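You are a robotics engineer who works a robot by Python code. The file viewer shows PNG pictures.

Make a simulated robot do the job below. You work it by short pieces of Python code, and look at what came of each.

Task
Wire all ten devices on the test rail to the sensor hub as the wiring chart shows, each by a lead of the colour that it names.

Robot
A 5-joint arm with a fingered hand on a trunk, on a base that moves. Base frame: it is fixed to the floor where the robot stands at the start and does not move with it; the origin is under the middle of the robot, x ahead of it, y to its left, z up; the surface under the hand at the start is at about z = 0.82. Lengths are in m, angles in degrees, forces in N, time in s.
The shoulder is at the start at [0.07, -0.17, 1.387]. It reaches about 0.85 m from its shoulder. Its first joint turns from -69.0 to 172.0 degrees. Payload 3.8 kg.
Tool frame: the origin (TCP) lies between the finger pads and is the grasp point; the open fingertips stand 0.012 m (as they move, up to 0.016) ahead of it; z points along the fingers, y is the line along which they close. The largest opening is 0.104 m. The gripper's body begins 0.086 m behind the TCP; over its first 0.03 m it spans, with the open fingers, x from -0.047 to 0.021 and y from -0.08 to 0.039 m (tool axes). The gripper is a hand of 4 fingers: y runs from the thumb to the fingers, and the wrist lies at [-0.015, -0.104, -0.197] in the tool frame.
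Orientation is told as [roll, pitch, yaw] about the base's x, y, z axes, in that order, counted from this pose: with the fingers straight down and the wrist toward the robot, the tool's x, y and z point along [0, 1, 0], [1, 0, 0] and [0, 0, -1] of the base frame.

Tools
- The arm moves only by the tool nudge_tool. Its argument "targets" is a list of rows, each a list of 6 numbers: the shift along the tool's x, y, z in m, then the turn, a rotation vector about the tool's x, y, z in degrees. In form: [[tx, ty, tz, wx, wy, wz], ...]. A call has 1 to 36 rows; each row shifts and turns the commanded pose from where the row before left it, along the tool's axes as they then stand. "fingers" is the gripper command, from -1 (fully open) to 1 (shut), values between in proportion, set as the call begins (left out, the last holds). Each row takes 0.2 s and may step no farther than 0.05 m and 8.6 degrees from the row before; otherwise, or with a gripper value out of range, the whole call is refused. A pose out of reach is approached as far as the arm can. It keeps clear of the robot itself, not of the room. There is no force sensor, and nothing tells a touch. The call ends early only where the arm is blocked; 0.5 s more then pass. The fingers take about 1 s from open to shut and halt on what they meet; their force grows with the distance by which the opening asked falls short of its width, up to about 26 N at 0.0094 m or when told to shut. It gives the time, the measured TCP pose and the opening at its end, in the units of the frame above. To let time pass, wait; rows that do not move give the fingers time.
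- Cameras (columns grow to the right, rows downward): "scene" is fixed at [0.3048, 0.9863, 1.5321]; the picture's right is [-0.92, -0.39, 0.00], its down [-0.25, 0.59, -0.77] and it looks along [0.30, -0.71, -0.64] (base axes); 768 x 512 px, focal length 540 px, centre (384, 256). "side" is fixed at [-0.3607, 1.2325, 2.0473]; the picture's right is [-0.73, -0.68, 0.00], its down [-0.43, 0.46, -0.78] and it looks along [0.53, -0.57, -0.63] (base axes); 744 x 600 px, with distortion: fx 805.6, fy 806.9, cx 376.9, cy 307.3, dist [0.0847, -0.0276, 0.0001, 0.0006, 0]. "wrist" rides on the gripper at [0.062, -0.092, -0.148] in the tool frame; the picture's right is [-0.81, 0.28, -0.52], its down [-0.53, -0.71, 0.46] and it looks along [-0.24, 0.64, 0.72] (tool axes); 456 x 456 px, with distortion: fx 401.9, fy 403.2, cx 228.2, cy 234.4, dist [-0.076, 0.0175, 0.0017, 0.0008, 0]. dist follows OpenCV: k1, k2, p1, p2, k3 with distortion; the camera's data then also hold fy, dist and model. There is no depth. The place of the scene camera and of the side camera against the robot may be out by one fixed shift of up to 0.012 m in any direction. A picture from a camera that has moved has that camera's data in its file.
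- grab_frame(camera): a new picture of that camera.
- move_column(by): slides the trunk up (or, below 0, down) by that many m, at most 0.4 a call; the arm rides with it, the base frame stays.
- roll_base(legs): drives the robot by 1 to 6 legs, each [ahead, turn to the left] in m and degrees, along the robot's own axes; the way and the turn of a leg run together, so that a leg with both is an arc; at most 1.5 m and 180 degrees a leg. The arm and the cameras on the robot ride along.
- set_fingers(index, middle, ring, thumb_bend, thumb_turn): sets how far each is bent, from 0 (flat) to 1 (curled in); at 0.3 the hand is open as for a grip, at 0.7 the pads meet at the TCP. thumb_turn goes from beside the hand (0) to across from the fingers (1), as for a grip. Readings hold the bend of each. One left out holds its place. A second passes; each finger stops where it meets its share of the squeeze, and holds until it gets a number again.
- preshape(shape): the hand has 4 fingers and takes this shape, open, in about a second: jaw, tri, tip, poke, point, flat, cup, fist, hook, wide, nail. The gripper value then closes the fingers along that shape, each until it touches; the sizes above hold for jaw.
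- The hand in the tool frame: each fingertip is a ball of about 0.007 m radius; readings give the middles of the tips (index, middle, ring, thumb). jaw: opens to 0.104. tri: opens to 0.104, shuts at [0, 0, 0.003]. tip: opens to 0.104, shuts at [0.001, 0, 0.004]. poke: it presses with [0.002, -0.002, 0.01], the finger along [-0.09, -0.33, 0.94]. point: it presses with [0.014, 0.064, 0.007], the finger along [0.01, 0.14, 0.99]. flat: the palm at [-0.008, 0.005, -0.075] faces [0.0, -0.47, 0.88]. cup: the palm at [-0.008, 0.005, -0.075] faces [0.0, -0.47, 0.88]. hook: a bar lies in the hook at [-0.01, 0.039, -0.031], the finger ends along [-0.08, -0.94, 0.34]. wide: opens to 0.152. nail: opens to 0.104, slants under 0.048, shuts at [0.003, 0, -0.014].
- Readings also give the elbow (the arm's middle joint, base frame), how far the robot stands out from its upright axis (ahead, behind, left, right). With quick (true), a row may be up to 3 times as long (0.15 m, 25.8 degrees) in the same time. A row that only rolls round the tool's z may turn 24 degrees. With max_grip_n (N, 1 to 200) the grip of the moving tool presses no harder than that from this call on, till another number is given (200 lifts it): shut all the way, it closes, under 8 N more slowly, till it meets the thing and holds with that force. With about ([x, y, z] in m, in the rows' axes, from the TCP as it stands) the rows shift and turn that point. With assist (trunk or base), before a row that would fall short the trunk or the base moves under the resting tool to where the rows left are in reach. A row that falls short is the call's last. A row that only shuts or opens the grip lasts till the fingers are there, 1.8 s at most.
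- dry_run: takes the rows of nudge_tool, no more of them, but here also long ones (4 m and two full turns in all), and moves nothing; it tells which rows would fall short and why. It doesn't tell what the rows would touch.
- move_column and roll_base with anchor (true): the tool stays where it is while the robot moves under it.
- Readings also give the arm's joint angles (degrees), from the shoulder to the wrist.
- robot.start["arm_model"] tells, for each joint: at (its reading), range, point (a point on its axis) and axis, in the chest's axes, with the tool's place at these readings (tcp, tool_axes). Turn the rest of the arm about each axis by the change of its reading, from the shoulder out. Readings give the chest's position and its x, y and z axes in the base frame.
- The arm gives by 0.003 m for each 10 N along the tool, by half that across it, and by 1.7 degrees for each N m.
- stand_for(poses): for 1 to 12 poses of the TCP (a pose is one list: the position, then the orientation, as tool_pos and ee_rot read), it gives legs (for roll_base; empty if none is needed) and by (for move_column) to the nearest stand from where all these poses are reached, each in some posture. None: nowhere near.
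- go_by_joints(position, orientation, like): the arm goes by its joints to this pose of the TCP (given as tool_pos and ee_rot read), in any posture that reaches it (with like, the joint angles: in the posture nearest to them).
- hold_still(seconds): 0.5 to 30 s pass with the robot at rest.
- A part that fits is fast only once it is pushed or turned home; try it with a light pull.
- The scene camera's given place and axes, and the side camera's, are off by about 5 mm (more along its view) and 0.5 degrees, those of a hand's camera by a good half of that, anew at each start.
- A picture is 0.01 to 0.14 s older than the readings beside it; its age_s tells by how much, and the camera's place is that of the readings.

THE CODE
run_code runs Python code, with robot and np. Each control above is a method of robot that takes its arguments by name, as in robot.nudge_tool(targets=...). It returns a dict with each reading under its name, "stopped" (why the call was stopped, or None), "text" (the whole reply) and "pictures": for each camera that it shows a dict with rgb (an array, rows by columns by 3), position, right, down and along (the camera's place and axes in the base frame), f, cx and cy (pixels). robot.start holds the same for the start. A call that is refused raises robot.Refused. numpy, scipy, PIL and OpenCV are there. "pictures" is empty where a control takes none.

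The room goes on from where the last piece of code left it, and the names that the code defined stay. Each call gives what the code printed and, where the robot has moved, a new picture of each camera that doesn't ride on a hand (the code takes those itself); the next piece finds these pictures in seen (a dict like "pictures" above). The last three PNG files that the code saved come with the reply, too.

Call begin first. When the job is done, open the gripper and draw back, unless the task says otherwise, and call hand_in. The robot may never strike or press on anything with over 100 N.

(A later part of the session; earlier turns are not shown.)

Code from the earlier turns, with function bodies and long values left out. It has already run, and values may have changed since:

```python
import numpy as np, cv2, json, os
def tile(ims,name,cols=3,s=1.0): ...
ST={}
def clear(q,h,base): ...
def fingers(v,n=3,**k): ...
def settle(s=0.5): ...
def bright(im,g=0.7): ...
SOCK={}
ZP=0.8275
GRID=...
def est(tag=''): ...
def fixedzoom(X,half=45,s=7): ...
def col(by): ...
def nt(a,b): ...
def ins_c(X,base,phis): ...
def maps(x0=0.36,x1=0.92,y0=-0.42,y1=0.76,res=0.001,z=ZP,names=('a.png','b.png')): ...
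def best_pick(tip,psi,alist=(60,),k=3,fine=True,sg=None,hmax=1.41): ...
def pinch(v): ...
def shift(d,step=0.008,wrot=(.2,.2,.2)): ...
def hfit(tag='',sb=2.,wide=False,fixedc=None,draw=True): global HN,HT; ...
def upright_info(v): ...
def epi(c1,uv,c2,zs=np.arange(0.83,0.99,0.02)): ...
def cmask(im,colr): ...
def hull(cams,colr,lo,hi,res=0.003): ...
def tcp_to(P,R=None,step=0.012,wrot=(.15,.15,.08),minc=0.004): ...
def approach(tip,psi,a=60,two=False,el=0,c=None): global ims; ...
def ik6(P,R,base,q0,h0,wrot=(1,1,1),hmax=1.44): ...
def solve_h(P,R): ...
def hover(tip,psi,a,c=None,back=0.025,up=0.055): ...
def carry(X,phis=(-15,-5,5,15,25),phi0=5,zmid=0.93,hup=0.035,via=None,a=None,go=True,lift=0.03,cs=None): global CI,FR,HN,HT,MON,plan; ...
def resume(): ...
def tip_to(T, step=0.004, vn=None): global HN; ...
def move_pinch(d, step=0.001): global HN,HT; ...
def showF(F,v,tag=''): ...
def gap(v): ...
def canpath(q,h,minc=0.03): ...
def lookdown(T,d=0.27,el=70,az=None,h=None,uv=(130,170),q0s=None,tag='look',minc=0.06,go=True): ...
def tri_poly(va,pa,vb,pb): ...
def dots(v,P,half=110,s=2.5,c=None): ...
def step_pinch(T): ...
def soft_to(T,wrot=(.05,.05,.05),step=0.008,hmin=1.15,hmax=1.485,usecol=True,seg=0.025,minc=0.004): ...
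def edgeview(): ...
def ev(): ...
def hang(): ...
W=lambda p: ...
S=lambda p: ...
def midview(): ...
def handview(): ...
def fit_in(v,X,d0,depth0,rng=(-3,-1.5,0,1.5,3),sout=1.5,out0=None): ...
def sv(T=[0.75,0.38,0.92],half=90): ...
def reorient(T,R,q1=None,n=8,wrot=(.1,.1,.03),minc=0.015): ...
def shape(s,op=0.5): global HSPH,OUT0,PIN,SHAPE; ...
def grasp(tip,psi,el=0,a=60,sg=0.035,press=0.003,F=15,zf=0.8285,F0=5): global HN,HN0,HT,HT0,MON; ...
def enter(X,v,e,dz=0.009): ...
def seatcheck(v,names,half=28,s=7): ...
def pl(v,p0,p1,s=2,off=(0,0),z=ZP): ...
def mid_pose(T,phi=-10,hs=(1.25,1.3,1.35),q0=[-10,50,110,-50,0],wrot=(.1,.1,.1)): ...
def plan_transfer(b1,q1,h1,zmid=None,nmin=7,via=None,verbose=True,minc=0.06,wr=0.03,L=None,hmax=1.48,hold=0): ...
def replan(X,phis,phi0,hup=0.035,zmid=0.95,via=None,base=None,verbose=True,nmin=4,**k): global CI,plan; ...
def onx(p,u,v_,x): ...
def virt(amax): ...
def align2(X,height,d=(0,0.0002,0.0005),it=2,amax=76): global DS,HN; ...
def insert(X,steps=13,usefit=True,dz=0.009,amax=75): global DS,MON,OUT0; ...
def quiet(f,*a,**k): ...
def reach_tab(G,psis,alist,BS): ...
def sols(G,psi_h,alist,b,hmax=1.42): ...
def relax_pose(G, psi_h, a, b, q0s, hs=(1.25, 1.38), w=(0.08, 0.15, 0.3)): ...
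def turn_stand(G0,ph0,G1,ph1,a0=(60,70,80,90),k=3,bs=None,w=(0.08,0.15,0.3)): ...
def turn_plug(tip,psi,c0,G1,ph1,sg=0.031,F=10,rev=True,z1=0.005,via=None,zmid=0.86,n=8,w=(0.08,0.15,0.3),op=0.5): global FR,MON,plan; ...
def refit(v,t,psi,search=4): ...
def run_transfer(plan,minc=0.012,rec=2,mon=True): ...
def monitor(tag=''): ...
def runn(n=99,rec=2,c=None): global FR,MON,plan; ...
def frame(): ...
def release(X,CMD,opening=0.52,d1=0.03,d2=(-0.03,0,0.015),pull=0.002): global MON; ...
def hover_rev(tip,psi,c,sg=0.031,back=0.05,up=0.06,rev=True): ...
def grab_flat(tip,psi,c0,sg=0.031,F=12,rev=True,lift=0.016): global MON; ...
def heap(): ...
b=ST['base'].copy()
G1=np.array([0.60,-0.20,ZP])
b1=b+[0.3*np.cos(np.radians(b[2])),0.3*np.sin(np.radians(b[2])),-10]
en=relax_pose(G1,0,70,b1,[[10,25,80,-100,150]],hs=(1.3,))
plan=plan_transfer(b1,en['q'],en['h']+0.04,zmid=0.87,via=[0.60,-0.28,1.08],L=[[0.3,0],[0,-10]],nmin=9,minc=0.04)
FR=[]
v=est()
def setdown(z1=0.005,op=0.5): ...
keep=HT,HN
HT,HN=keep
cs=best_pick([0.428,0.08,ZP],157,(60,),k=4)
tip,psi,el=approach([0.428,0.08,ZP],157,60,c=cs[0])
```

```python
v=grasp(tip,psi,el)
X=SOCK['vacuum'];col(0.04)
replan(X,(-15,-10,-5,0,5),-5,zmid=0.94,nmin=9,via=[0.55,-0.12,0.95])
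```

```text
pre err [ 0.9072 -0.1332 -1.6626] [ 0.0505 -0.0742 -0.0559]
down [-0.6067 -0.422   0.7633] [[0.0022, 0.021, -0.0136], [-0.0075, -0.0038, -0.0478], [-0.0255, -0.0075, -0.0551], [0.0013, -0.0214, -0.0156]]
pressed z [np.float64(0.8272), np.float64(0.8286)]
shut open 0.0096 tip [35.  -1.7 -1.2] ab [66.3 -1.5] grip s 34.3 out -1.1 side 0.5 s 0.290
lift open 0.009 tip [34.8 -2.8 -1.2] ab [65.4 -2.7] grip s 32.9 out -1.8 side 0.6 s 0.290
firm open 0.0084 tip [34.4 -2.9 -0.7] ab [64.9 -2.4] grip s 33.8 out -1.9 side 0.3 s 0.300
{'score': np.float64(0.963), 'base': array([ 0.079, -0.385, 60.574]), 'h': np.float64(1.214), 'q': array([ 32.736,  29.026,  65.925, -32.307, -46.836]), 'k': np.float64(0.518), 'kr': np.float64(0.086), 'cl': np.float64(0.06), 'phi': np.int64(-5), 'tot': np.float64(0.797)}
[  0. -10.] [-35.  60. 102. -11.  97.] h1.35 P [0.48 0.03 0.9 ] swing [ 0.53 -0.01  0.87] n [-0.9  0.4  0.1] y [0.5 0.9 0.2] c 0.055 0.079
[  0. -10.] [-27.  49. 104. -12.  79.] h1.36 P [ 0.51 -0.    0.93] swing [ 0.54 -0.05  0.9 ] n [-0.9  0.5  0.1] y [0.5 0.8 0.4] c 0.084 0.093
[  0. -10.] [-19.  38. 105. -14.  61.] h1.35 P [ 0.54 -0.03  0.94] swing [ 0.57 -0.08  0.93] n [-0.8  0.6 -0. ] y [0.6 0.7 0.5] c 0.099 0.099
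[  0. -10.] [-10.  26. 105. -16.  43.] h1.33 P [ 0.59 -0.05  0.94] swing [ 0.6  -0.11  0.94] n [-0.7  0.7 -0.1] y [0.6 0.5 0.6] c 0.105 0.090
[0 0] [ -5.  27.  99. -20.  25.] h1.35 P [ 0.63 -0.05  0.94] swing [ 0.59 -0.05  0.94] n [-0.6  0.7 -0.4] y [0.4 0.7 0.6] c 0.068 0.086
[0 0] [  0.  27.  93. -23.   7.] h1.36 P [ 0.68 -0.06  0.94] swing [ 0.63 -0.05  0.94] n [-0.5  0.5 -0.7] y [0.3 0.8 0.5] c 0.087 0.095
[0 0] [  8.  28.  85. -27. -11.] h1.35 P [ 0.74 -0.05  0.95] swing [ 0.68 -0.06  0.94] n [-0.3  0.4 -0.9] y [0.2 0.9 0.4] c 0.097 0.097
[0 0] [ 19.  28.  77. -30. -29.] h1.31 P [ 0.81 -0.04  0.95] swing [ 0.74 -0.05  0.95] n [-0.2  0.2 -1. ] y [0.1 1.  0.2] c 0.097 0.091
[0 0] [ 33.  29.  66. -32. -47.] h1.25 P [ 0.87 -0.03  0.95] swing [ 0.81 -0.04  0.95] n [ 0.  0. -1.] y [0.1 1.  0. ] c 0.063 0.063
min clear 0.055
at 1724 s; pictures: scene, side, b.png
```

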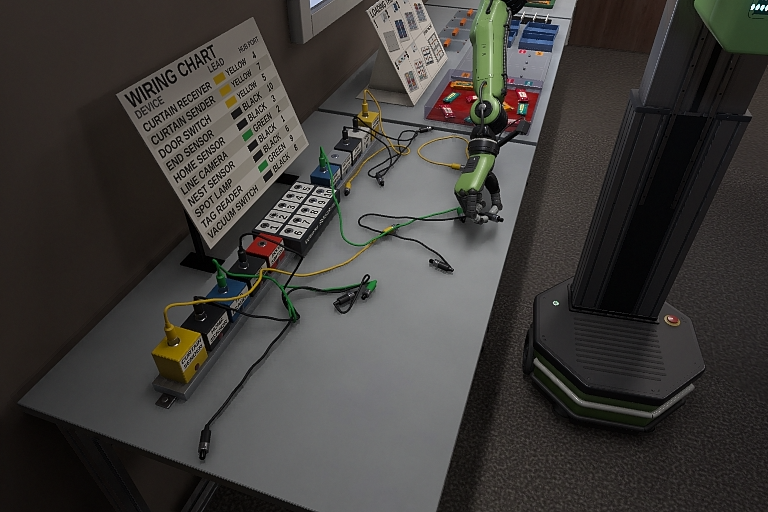

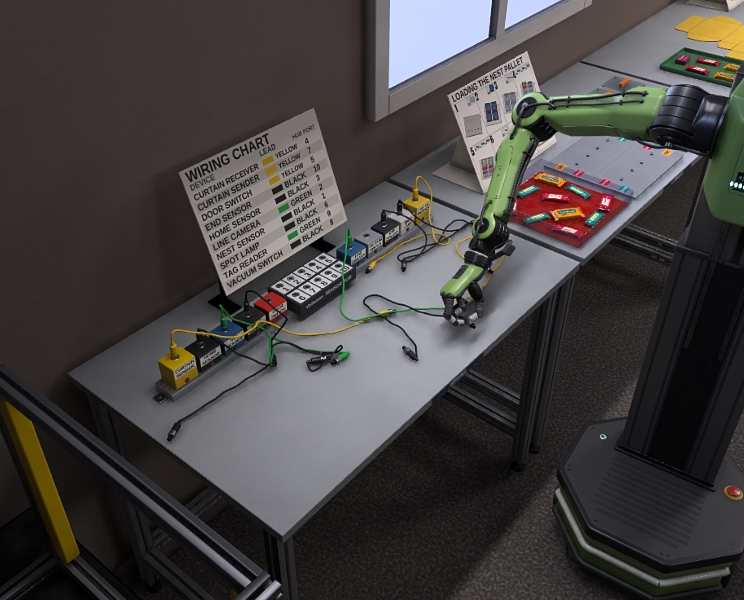

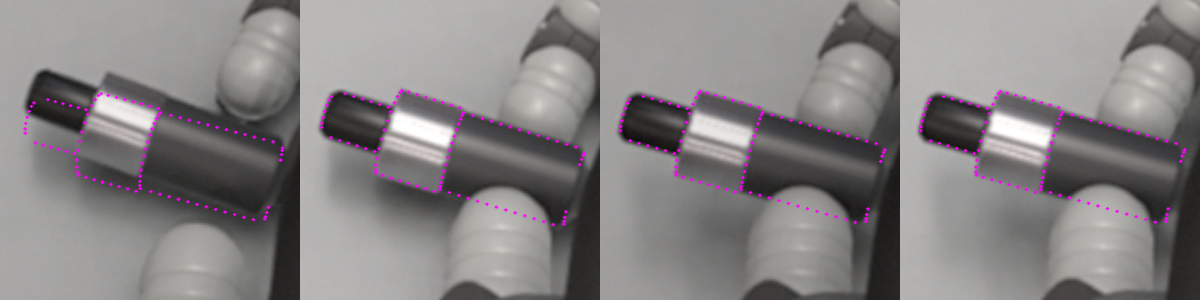

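```python
runn()
```

```text
[8 a65 b-2 o-1.8] [7 a65 b-3 o-1.9] [6 a66 b-2 o-1.7] [5 a67 b-2 o0.4] [4 a67 b-3 o-1.1] [3 a71 b-3 o-0.2] [2 a68 b-3 o-1.1] [1 a67 b-3 o-1.6] [0 a68 b-3 o-1.9] 
there open 0.0083 tip [35.  -3.2 -2.7] ab [68.3 -2.7] grip s 33.7 out -1.9 side 0.1 s 0.295
   tip-X [-1.9  1.  34.8] n [-0.06 -0.   -1.  ] tilt 3.5 phi -4
at 1758 s; pictures: scene, side, a.png, b.png
```

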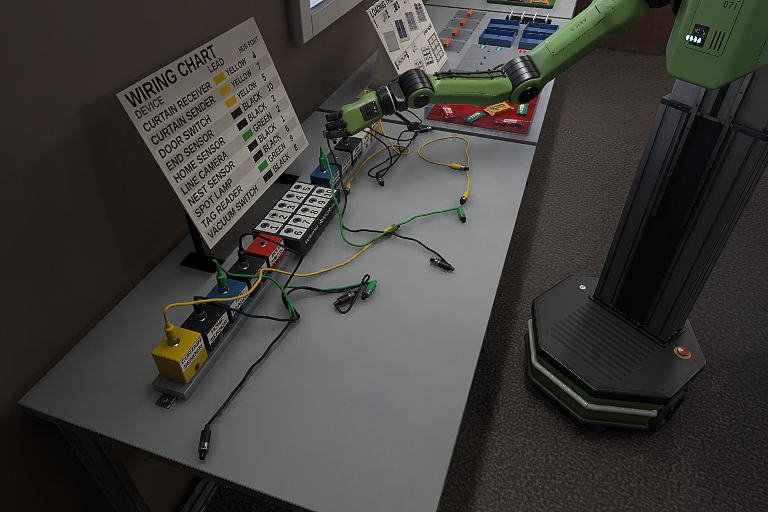

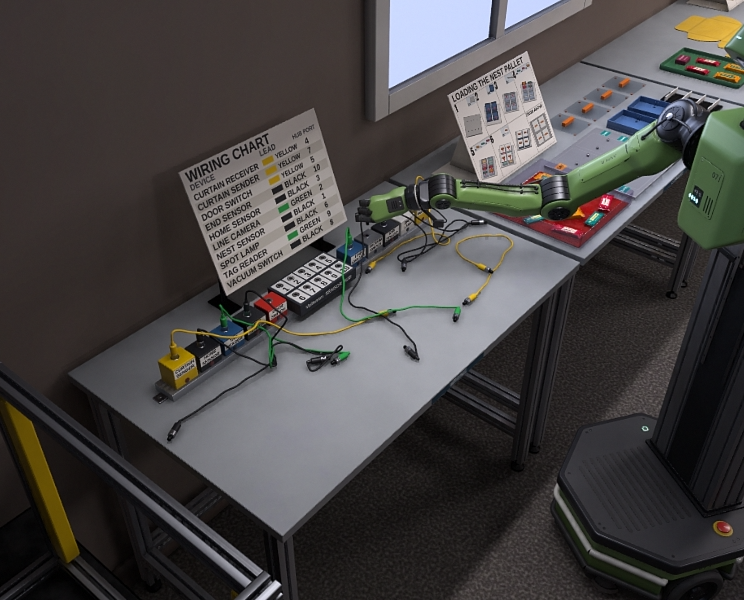

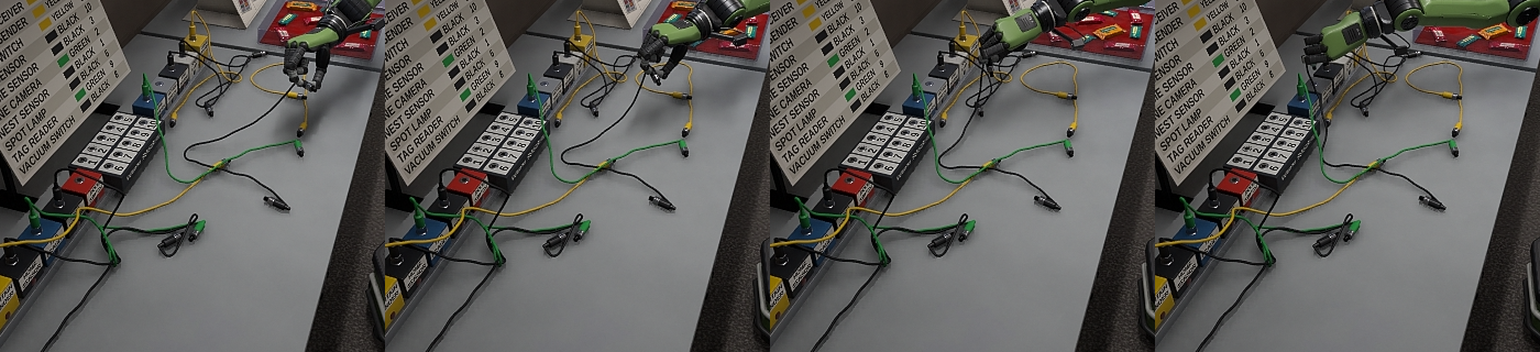

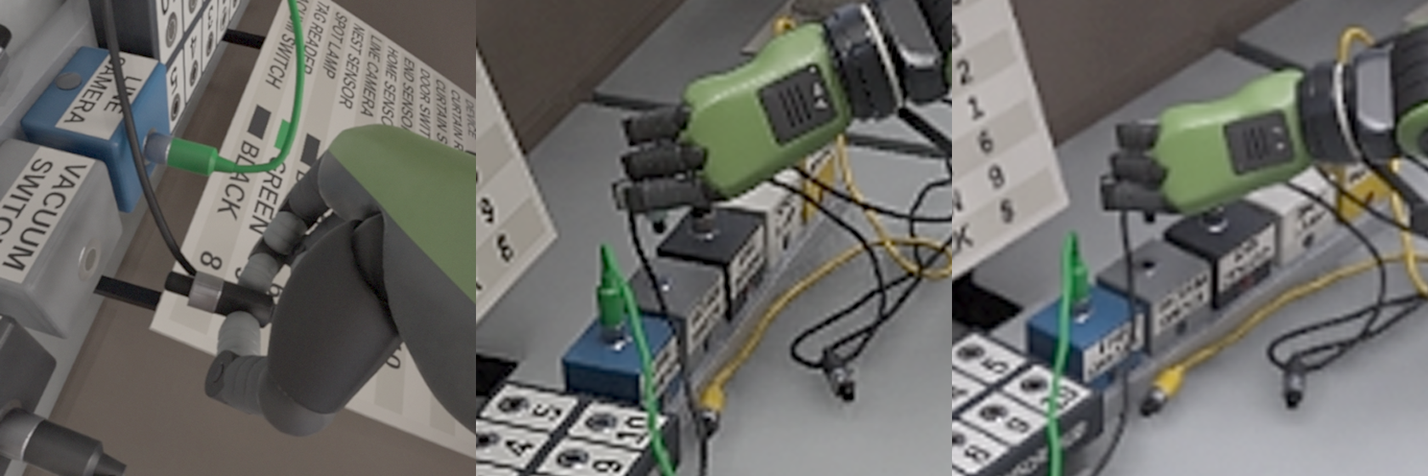

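```python
F,CMD=insert(X)
if F['depth']>0.0103: v=release(X,CMD)
```

```text
above open 0.0083 tip [35.  -3.1 -2.7] ab [68.4 -2.6] grip s 33.7 out -1.9 side 0.1 s 0.296
turned open 0.0083 tip [35.  -2.9 -2.9] ab [68.8 -2.3] grip s 33.7 out -1.9 side 0.2 s 0.309
near open 0.0083 tip [35.2 -3.2 -3.4] ab [68.8 -2.2] grip s 33.7 out -2.4 side -0.2 s 0.247
sock [-0.1  0.1  0.8] 0.18 elev 11 True
align open 0.0083 tip [35.2 -3.2 -3.5] ab [68.6 -2.1] grip s 33.6 out -2.5 side -0.2 s 0.254
   err [ 0.9  0.7 -1.3] n [ 0.    -0.001 -1.   ]
align open 0.0083 tip [35.2 -3.  -3.2] ab [69.  -2.3] grip s 33.7 out -2.1 side 0.1 s 0.241
   err [ 0.6 -1.4  0.3] n [-0.007 -0.005 -1.   ]
align open 0.0083 tip [35.2 -3.2 -3.5] ab [68.9 -2.3] grip s 33.7 out -2.4 side -0.1 s 0.248
   err [-0.4  1.6 -0.3] n [ 0.009  0.003 -1.   ]
in depth 2.8 [-0.3  3.9] s 33.5 sc 0.21 lag 1.4
push 0 depth 3.4 tilt [0.4 0.4] grip s 34.0 lag [-0.6 -0.3  3. ] open 0.0074 sc 0.22 
push 1 depth 4.6 tilt [ 1.1 -0.3] grip s 33.9 lag [-0.1  0.8  3.7] open 0.0074 sc 0.22 
push 2 depth 5.2 tilt [ 0.4 -1.4] grip s 34.2 lag [0.4 0.3 5.3] open 0.0075 sc 0.21 
push 3 depth 6.6 tilt [-2.4 -1. ] grip s 33.8 lag [-0.5  0.3  5.6] open 0.0075 sc 0.21 
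push 4 depth 6.9 tilt [-2.4  0.2] grip s 33.5 lag [-1.2  1.4  6.5] open 0.0075 sc 0.20 
push 5 depth 7.4 tilt [-2.4  1.3] grip s 33.4 lag [-1.4  1.9  7.4] open 0.0075 sc 0.19 
push 6 depth 6.9 tilt [ 0.7 -1. ] grip s 31.8 lag [-1.3  1.8  8.3] open 0.0078 sc 0.21 
push 7 depth 10.4 tilt [ 1.2 -1.5] grip s 32.3 lag [-1.2  1.7  7.3] open 0.0078 sc 0.20 
push 8 depth 11.0 tilt [1.8 0.7] grip s 32.4 lag [-1.3  1.9  8.8] open 0.0078 sc 0.20 
pull: depth 10.8 -> 10.7 lag [-0.1  0.2 -0.4]
released depth 10.8 [ 1.4 -1. ] 0.0252
at 1795 s; pictures: scene, side, a.png, b.png
```

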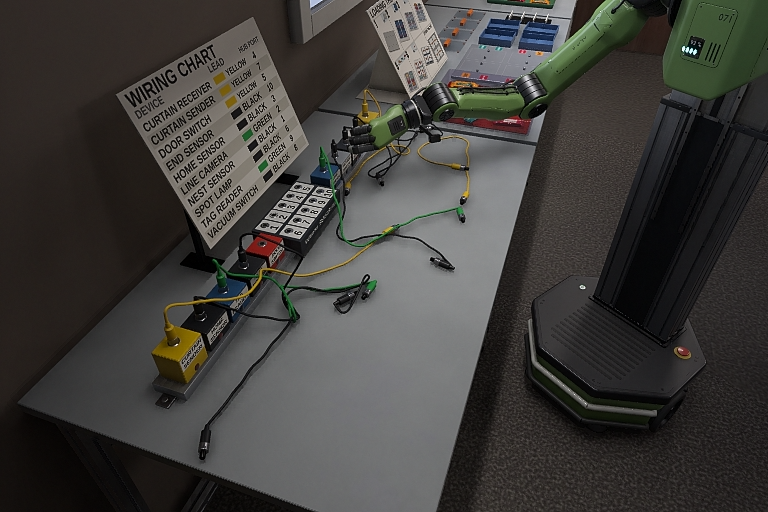

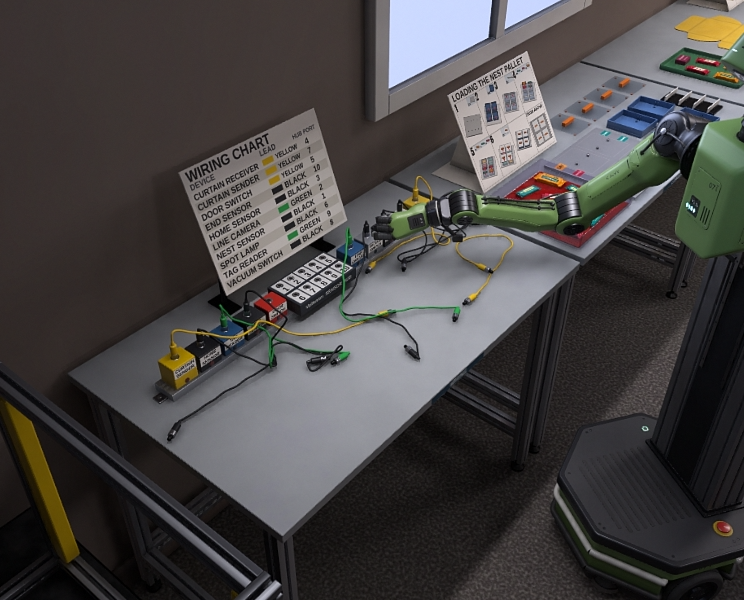

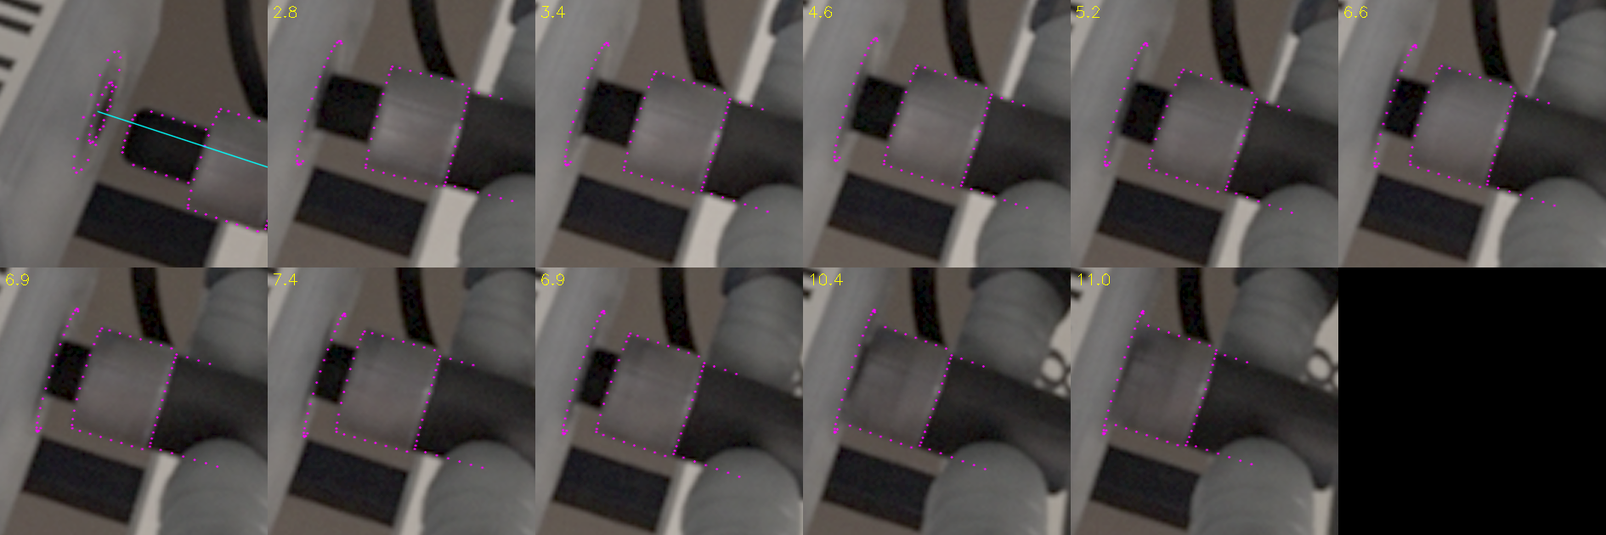

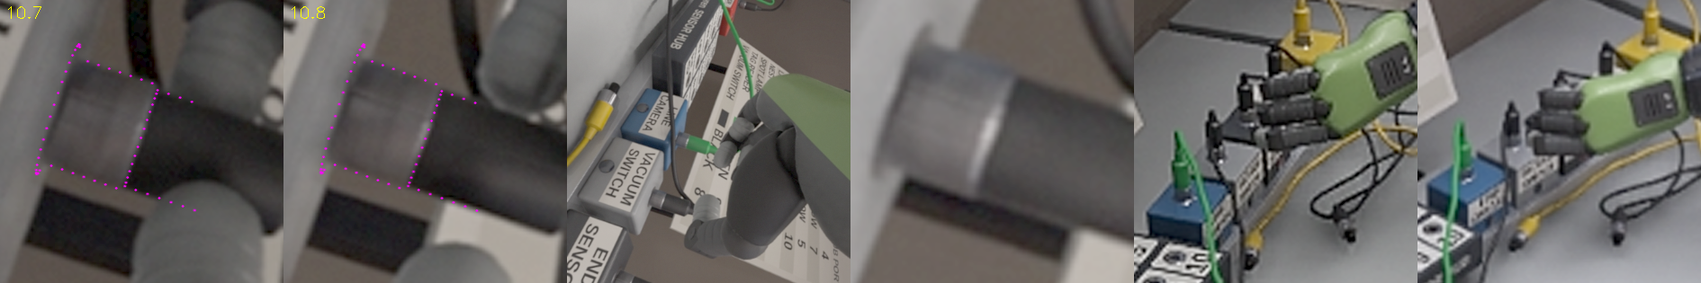

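```python
def away(): shift([-0.03,0,0.03],0.01);col(min(0.10,1.485-ST['h']));settle()
away()
tip,psi,el=approach([0.54,-0.033,ZP],90,60)
o=fixedzoom([0.79,0.34,0.91],45,6);tile(o,'b.png',2)
```

```text
{'tot': np.float64(0.855), 'score': np.float64(1.0), 'base': array([ 0.056, -0.429, 90.608]), 'h': np.float64(1.248), 'q': array([-33.05 ,  58.907, 114.485, -69.536, 140.185]), 'sl': np.float64(2.321), 'a': np.int64(60)}
plug [ 0.54   -0.0375  0.8275] 90.62512927758188 0.26667229197344594
at 1810 s; pictures: scene, side, a.png, b.png
```

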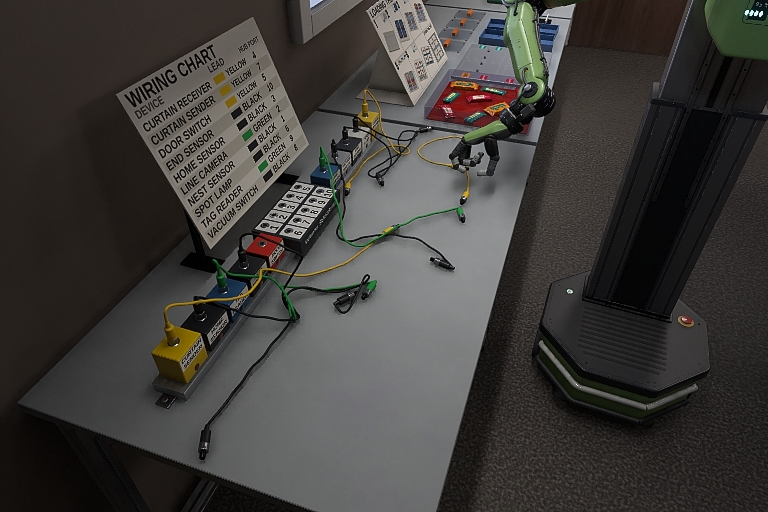

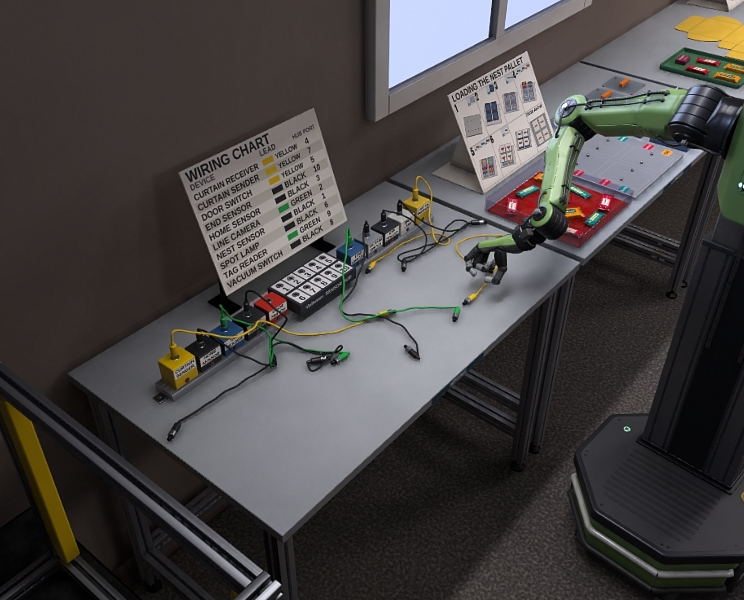

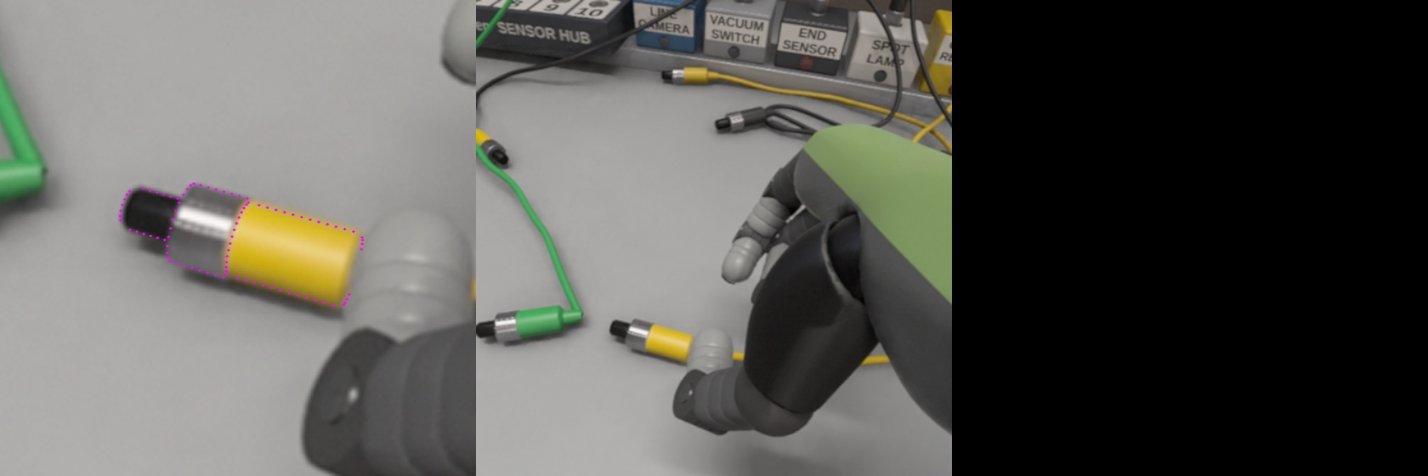

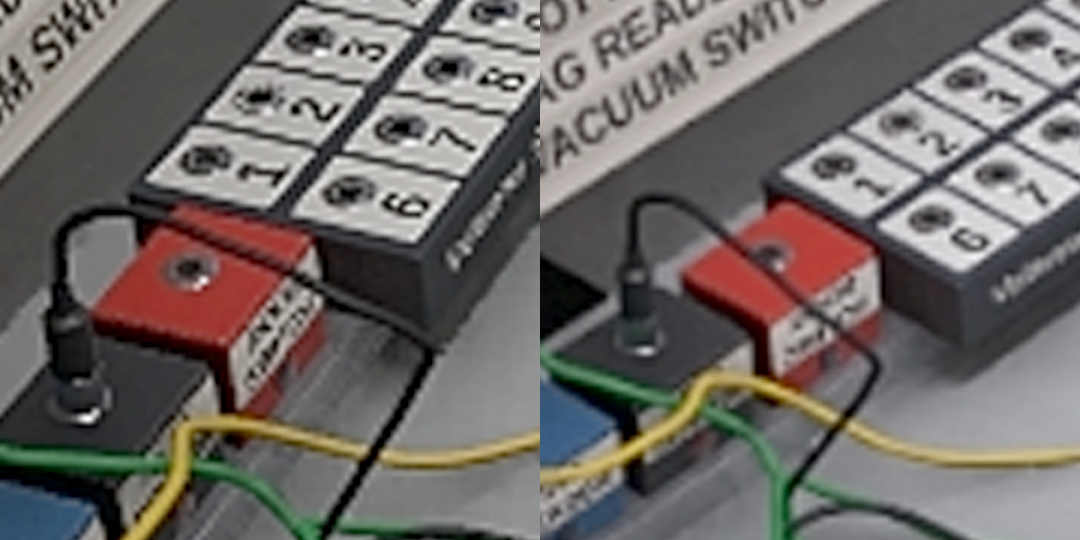

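```python
import inspect
import time
v=grasp(tip,psi,el)
X=SOCK['door'];col(0.04);settle()
ms=maps()
```

```text
pre err [-0.8003  0.2961  0.9875] [0.38   0.1892 0.0155]
down [ 0.0787 -0.8769  0.5097] [[0.0017, 0.0204, -0.0133], [-0.0088, -0.003, -0.0477], [-0.0252, -0.0076, -0.0551], [0.003, -0.021, -0.015]]
pressed z [np.float64(0.8281), np.float64(0.8278)]
shut open 0.0104 tip [34.  -3.   4.4] ab [59.1 -2.7] grip s 35.7 out 0.5 side 0.5 s 0.271
lift open 0.0093 tip [34.  -4.7  3.9] ab [59.7 -5.6] grip s 36.1 out -0.2 side 0.2 s 0.271
firm open 0.0088 tip [34.4 -4.1  4. ] ab [60.  -4.1] grip s 36.2 out 0.1 side 0.1 s 0.272
at 1823 s; pictures: scene, side, a.png, b.png
```

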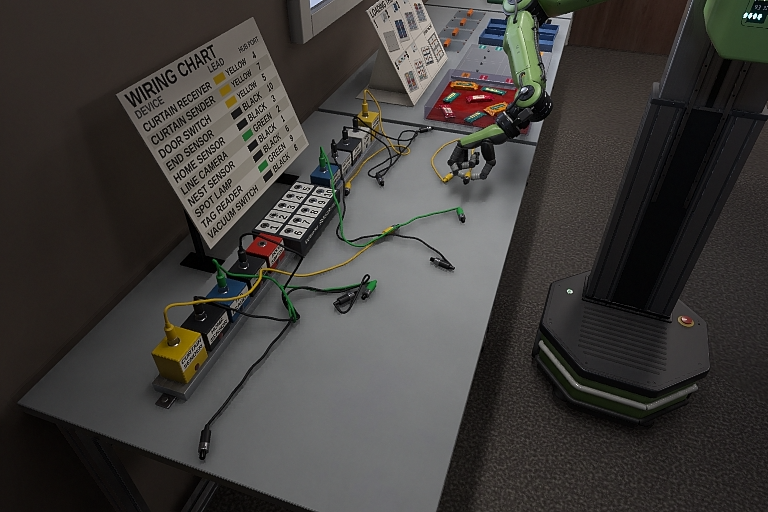

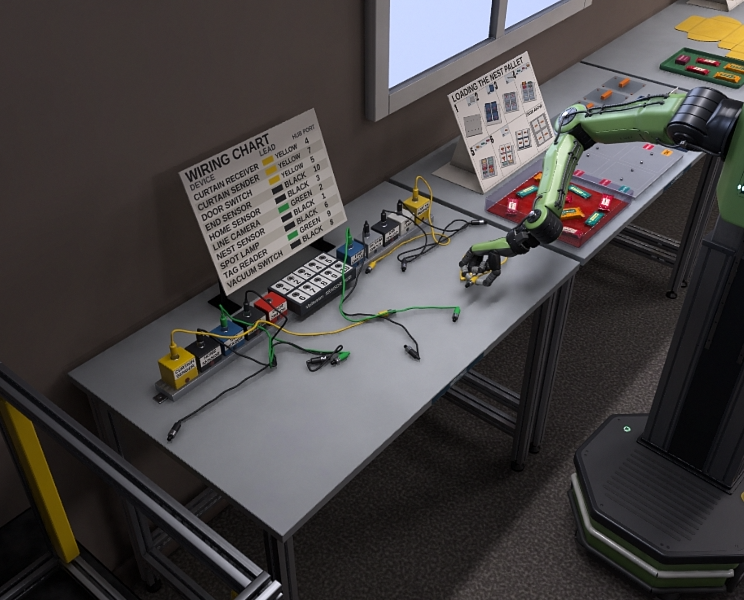

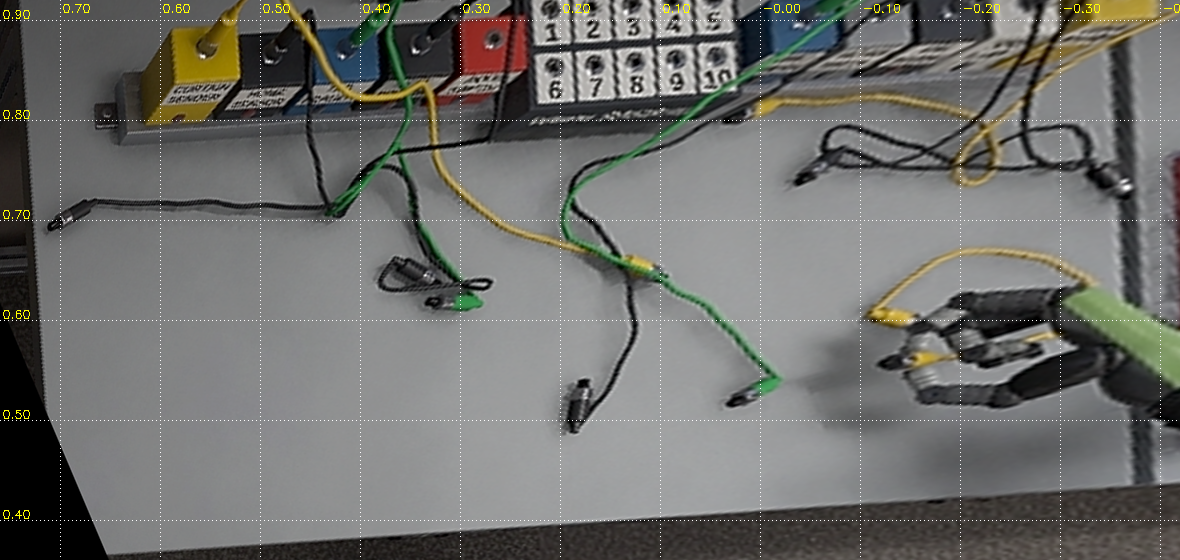

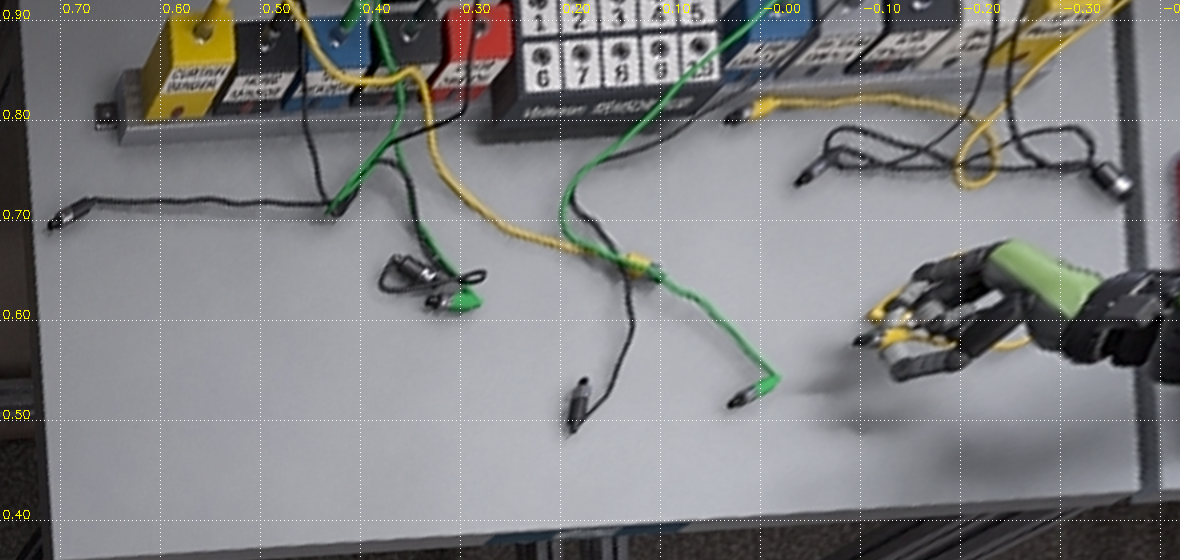

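```python
X=SOCK['door']
replan(X+[-0.045,-0.015,0],(0,5,10,15,20),10,hup=0.035,zmid=0.96,nmin=9,via=[0.62,0.15,0.98])
```

```text
{'score': np.float64(1.0), 'base': array([ 0.12, -0.15, 80.  ]), 'h': np.float64(1.245), 'q': array([ 10.664,  45.655,  81.7  , -36.702, -18.806]), 'k': np.float64(0.49), 'kr': np.float64(0.135), 'cl': np.float64(0.128), 'phi': np.int64(5), 'tot': np.float64(0.765)}
[ 0.   -6.88] [-22.  58. 115. -62. 128.] h1.28 P [ 0.56 -0.02  0.91] swing [ 0.58 -0.13  0.87] n [-0.2  1.   0.2] y [1.  0.1 0. ] c 0.055 0.055
[ 0.   -6.88] [ -7.  51. 115. -56. 112.] h1.23 P [0.58 0.   0.94] swing [ 0.6  -0.09  0.91] n [-0.3  0.9  0.3] y [1.  0.2 0.2] c 0.092 0.092
[0.06 0.  ] [ -7.  50. 113. -54.  95.] h1.27 P [0.6  0.06 0.96] swing [0.59 0.06 0.94] n [-0.4  0.9  0.1] y [0.9 0.3 0.3] c 0.056 0.088
[0.06 0.  ] [ -8.  49. 110. -52.  79.] h1.30 P [0.62 0.1  0.96] swing [0.61 0.11 0.96] n [-0.5  0.8 -0.2] y [0.8 0.5 0.4] c 0.088 0.131
[0.06 0.  ] [ -9.  48. 107. -50.  62.] h1.33 P [0.65 0.14 0.96] swing [0.63 0.15 0.96] n [-0.6  0.7 -0.4] y [0.6 0.6 0.4] c 0.131 0.131
[0.06 0.  ] [ -9.  47. 104. -48.  46.] h1.36 P [0.67 0.17 0.96] swing [0.66 0.19 0.96] n [-0.6  0.5 -0.6] y [0.5 0.8 0.4] c 0.131 0.133
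[0.06 0.  ] [ -9.  46. 100. -46.  30.] h1.38 P [0.7  0.21 0.96] swing [0.69 0.23 0.96] n [-0.5  0.4 -0.8] y [0.3 0.9 0.3] c 0.133 0.126
[0.   3.07] [ -5.  47.  93. -44.  13.] h1.37 P [0.73 0.25 0.96] swing [0.68 0.24 0.96] n [-0.4  0.2 -0.9] y [0.2 1.  0.2] c 0.126 0.114
[0 0] [  3.  46.  88. -40.  -3.] h1.33 P [0.77 0.28 0.96] swing [0.73 0.25 0.96] n [-0.2  0.1 -1. ] y [0.  1.  0.1] c 0.105 0.105
[0 0] [ 11.  46.  82. -37. -19.] h1.28 P [0.8  0.31 0.95] swing [0.77 0.28 0.96] n [ 0.  0. -1.] y [-0.1  1.   0.1] c 0.080 0.080
min clear 0.055
at 1823 s; pictures: none, as the robot has not moved
```

```python
runn(8)
```

```text
[7 a61 b-3 o0.4] [6 a63 b-1 o0.8] [5 a63 b-0 o0.4] [4 a61 b-2 o-0.5] [3 a62 b-2 o-0.3] [2 a62 b-2 o-0.2] [1 a63 b-2 o0.3] [0 a63 b-1 o0.1]
at 1858 s; pictures: scene, side, a.png, b.png
```

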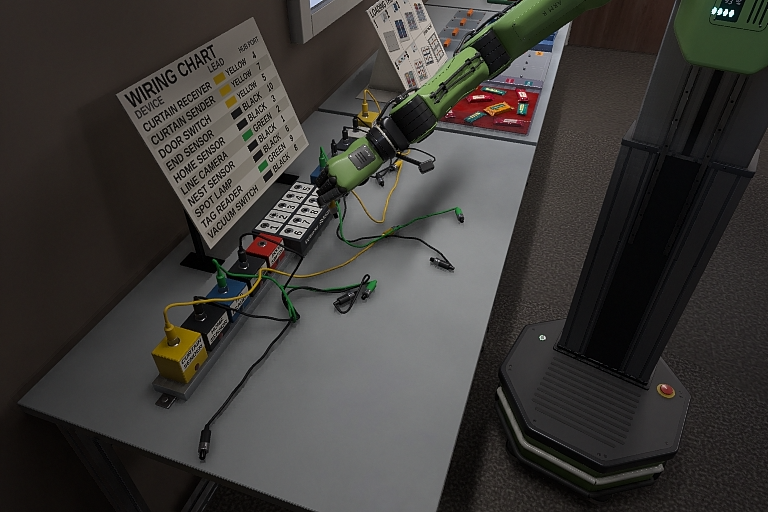

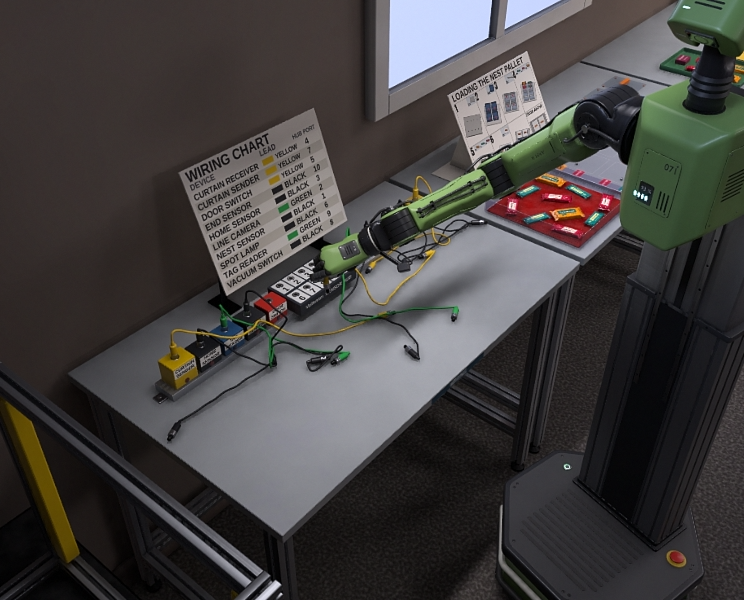

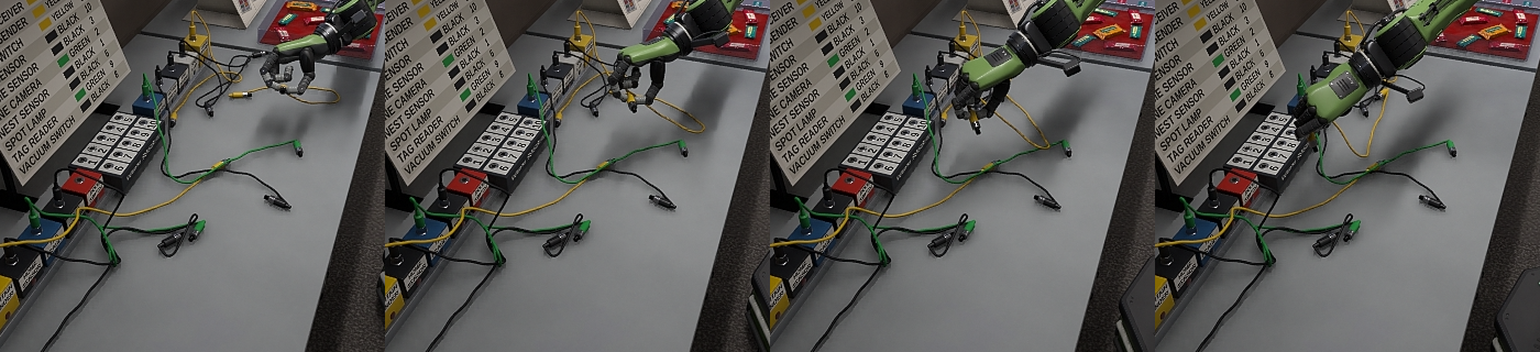

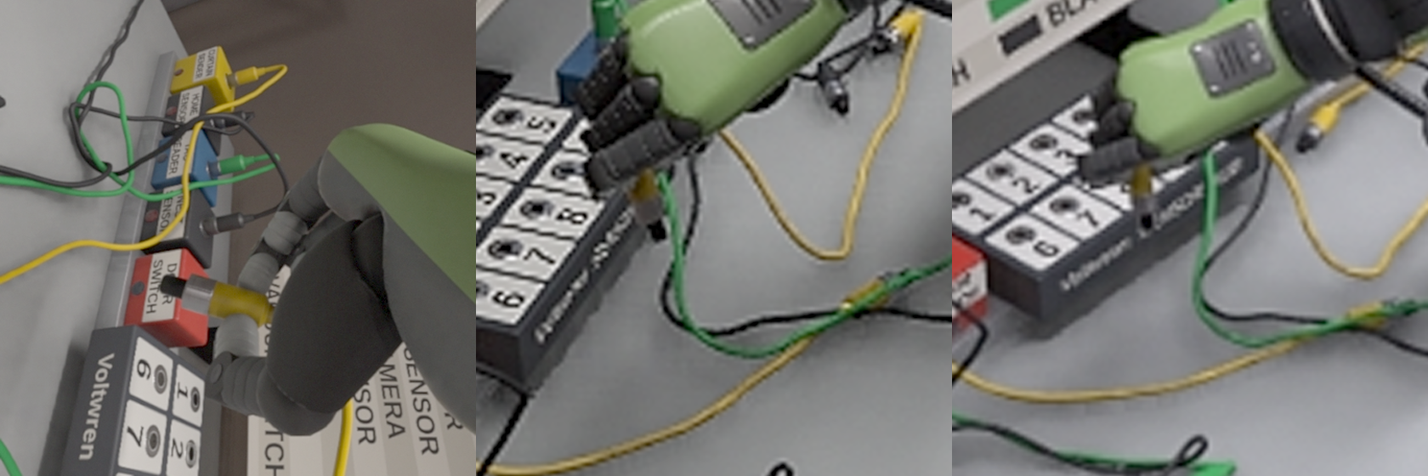

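```python
runn()
```

```text
[1 a64 b0 o-0.1] [0 a62 b-2 o0.2] 
there open 0.0086 tip [34.9 -2.3  2.9] ab [62.4 -1.9] grip s 36.3 out 0.3 side 0.3 s 0.208
   tip-X [-46.6 -13.1  33.7] n [-0.04  0.03 -1.  ] tilt 3.0 phi 7
at 1868 s; pictures: scene, side, a.png, b.png
```

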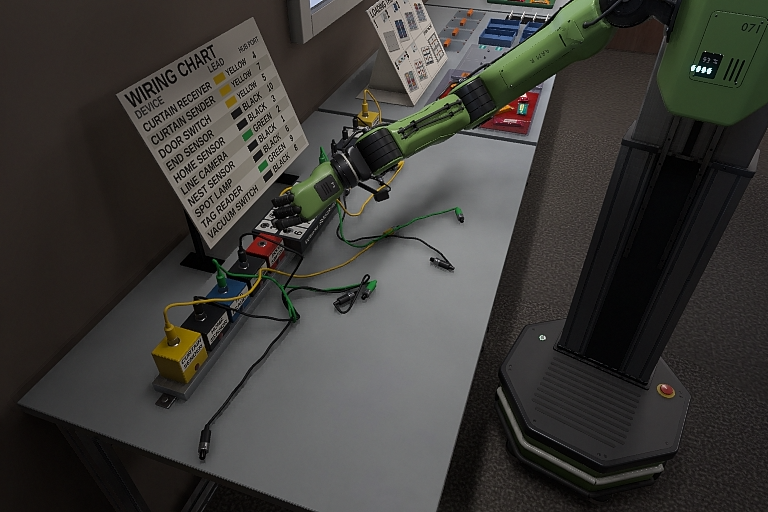

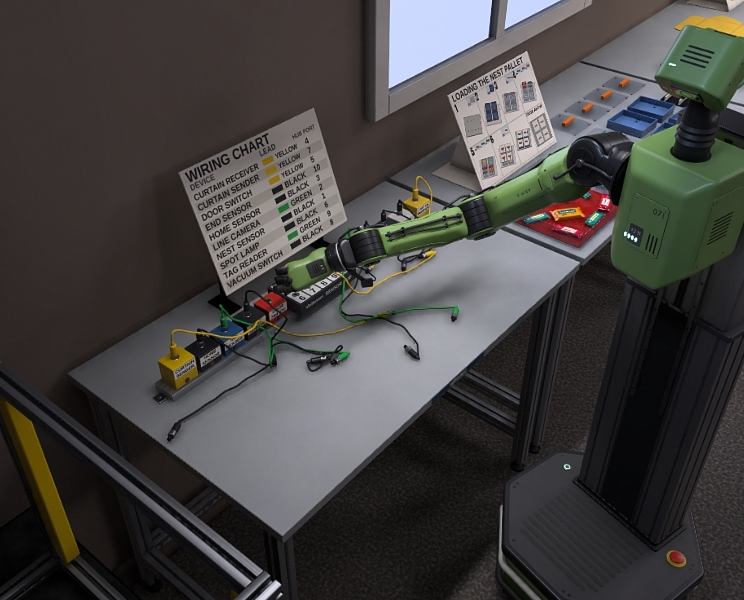

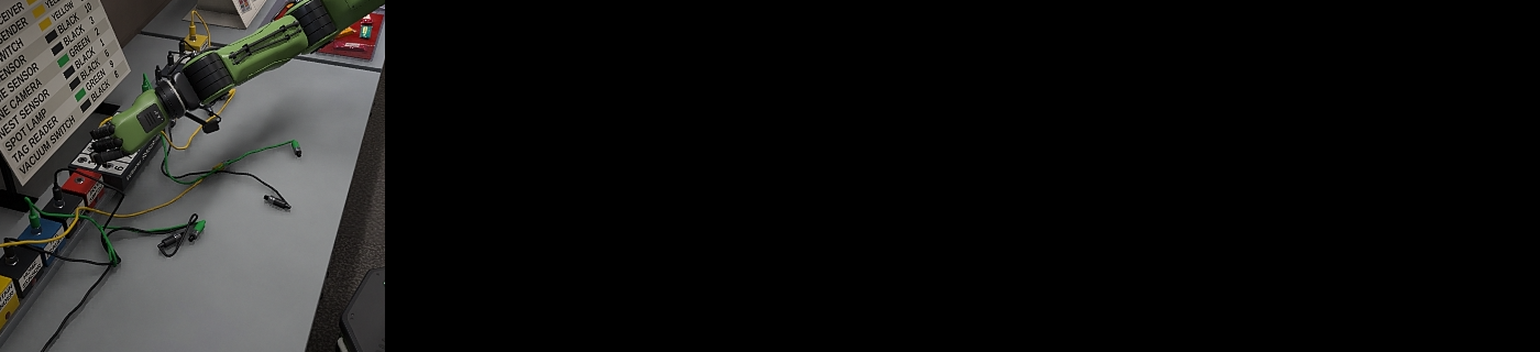

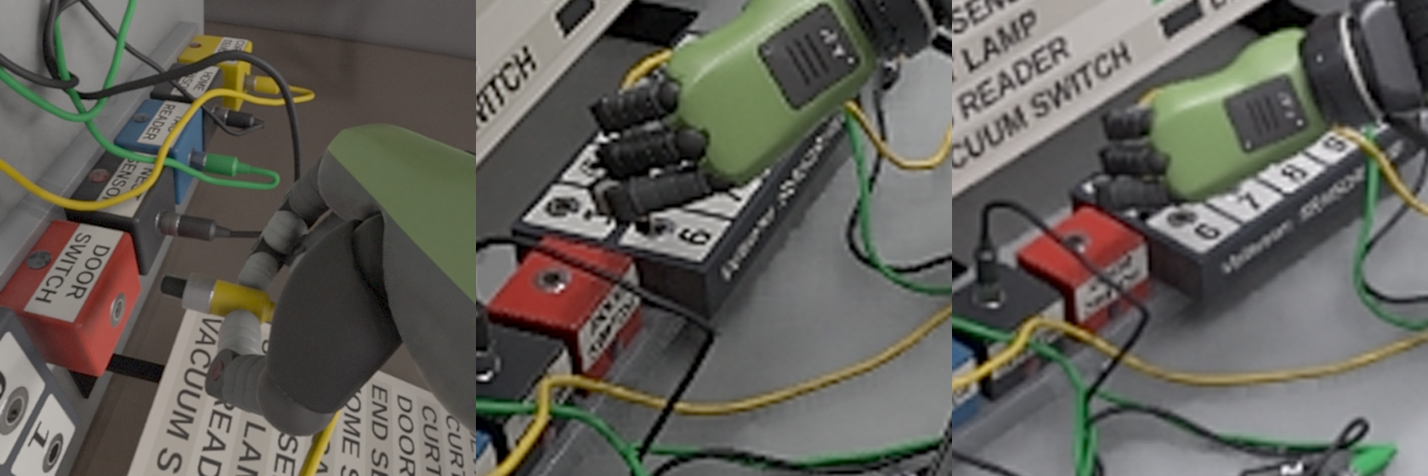

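```python
MON=[]
tip_to(X+[-0.02,-0.012,0.015]);v=hfit('a',draw=False);MON.append(cv2.resize(bright(v['rgb'],0.55),(400,400)))
tip_to(X+[0,0,0.010]);v=hfit('b',draw=False);MON.append(cv2.resize(bright(v['rgb'],0.55),(400,400)));MON+=[cv2.resize(x,(400,400)) for x in fixedzoom(pinch(v),50)]
upright_info(v);tile(MON,'b.png',4)
```

```text
a open 0.0084 tip [34.9 -2.5  3.2] ab [61.8 -2. ] grip s 36.5 out 0.1 side 0.2 s 0.215
b open 0.0086 tip [34.7 -2.   3.6] ab [60.7 -1.2] grip s 36.6 out 0.4 side -0.0 s 0.214
   tip-X [ 1.4  0.8 10.7] n [ 0.02  0.02 -1.  ] tilt 1.7 phi 5
at 1873 s; pictures: scene, side, b.png
```

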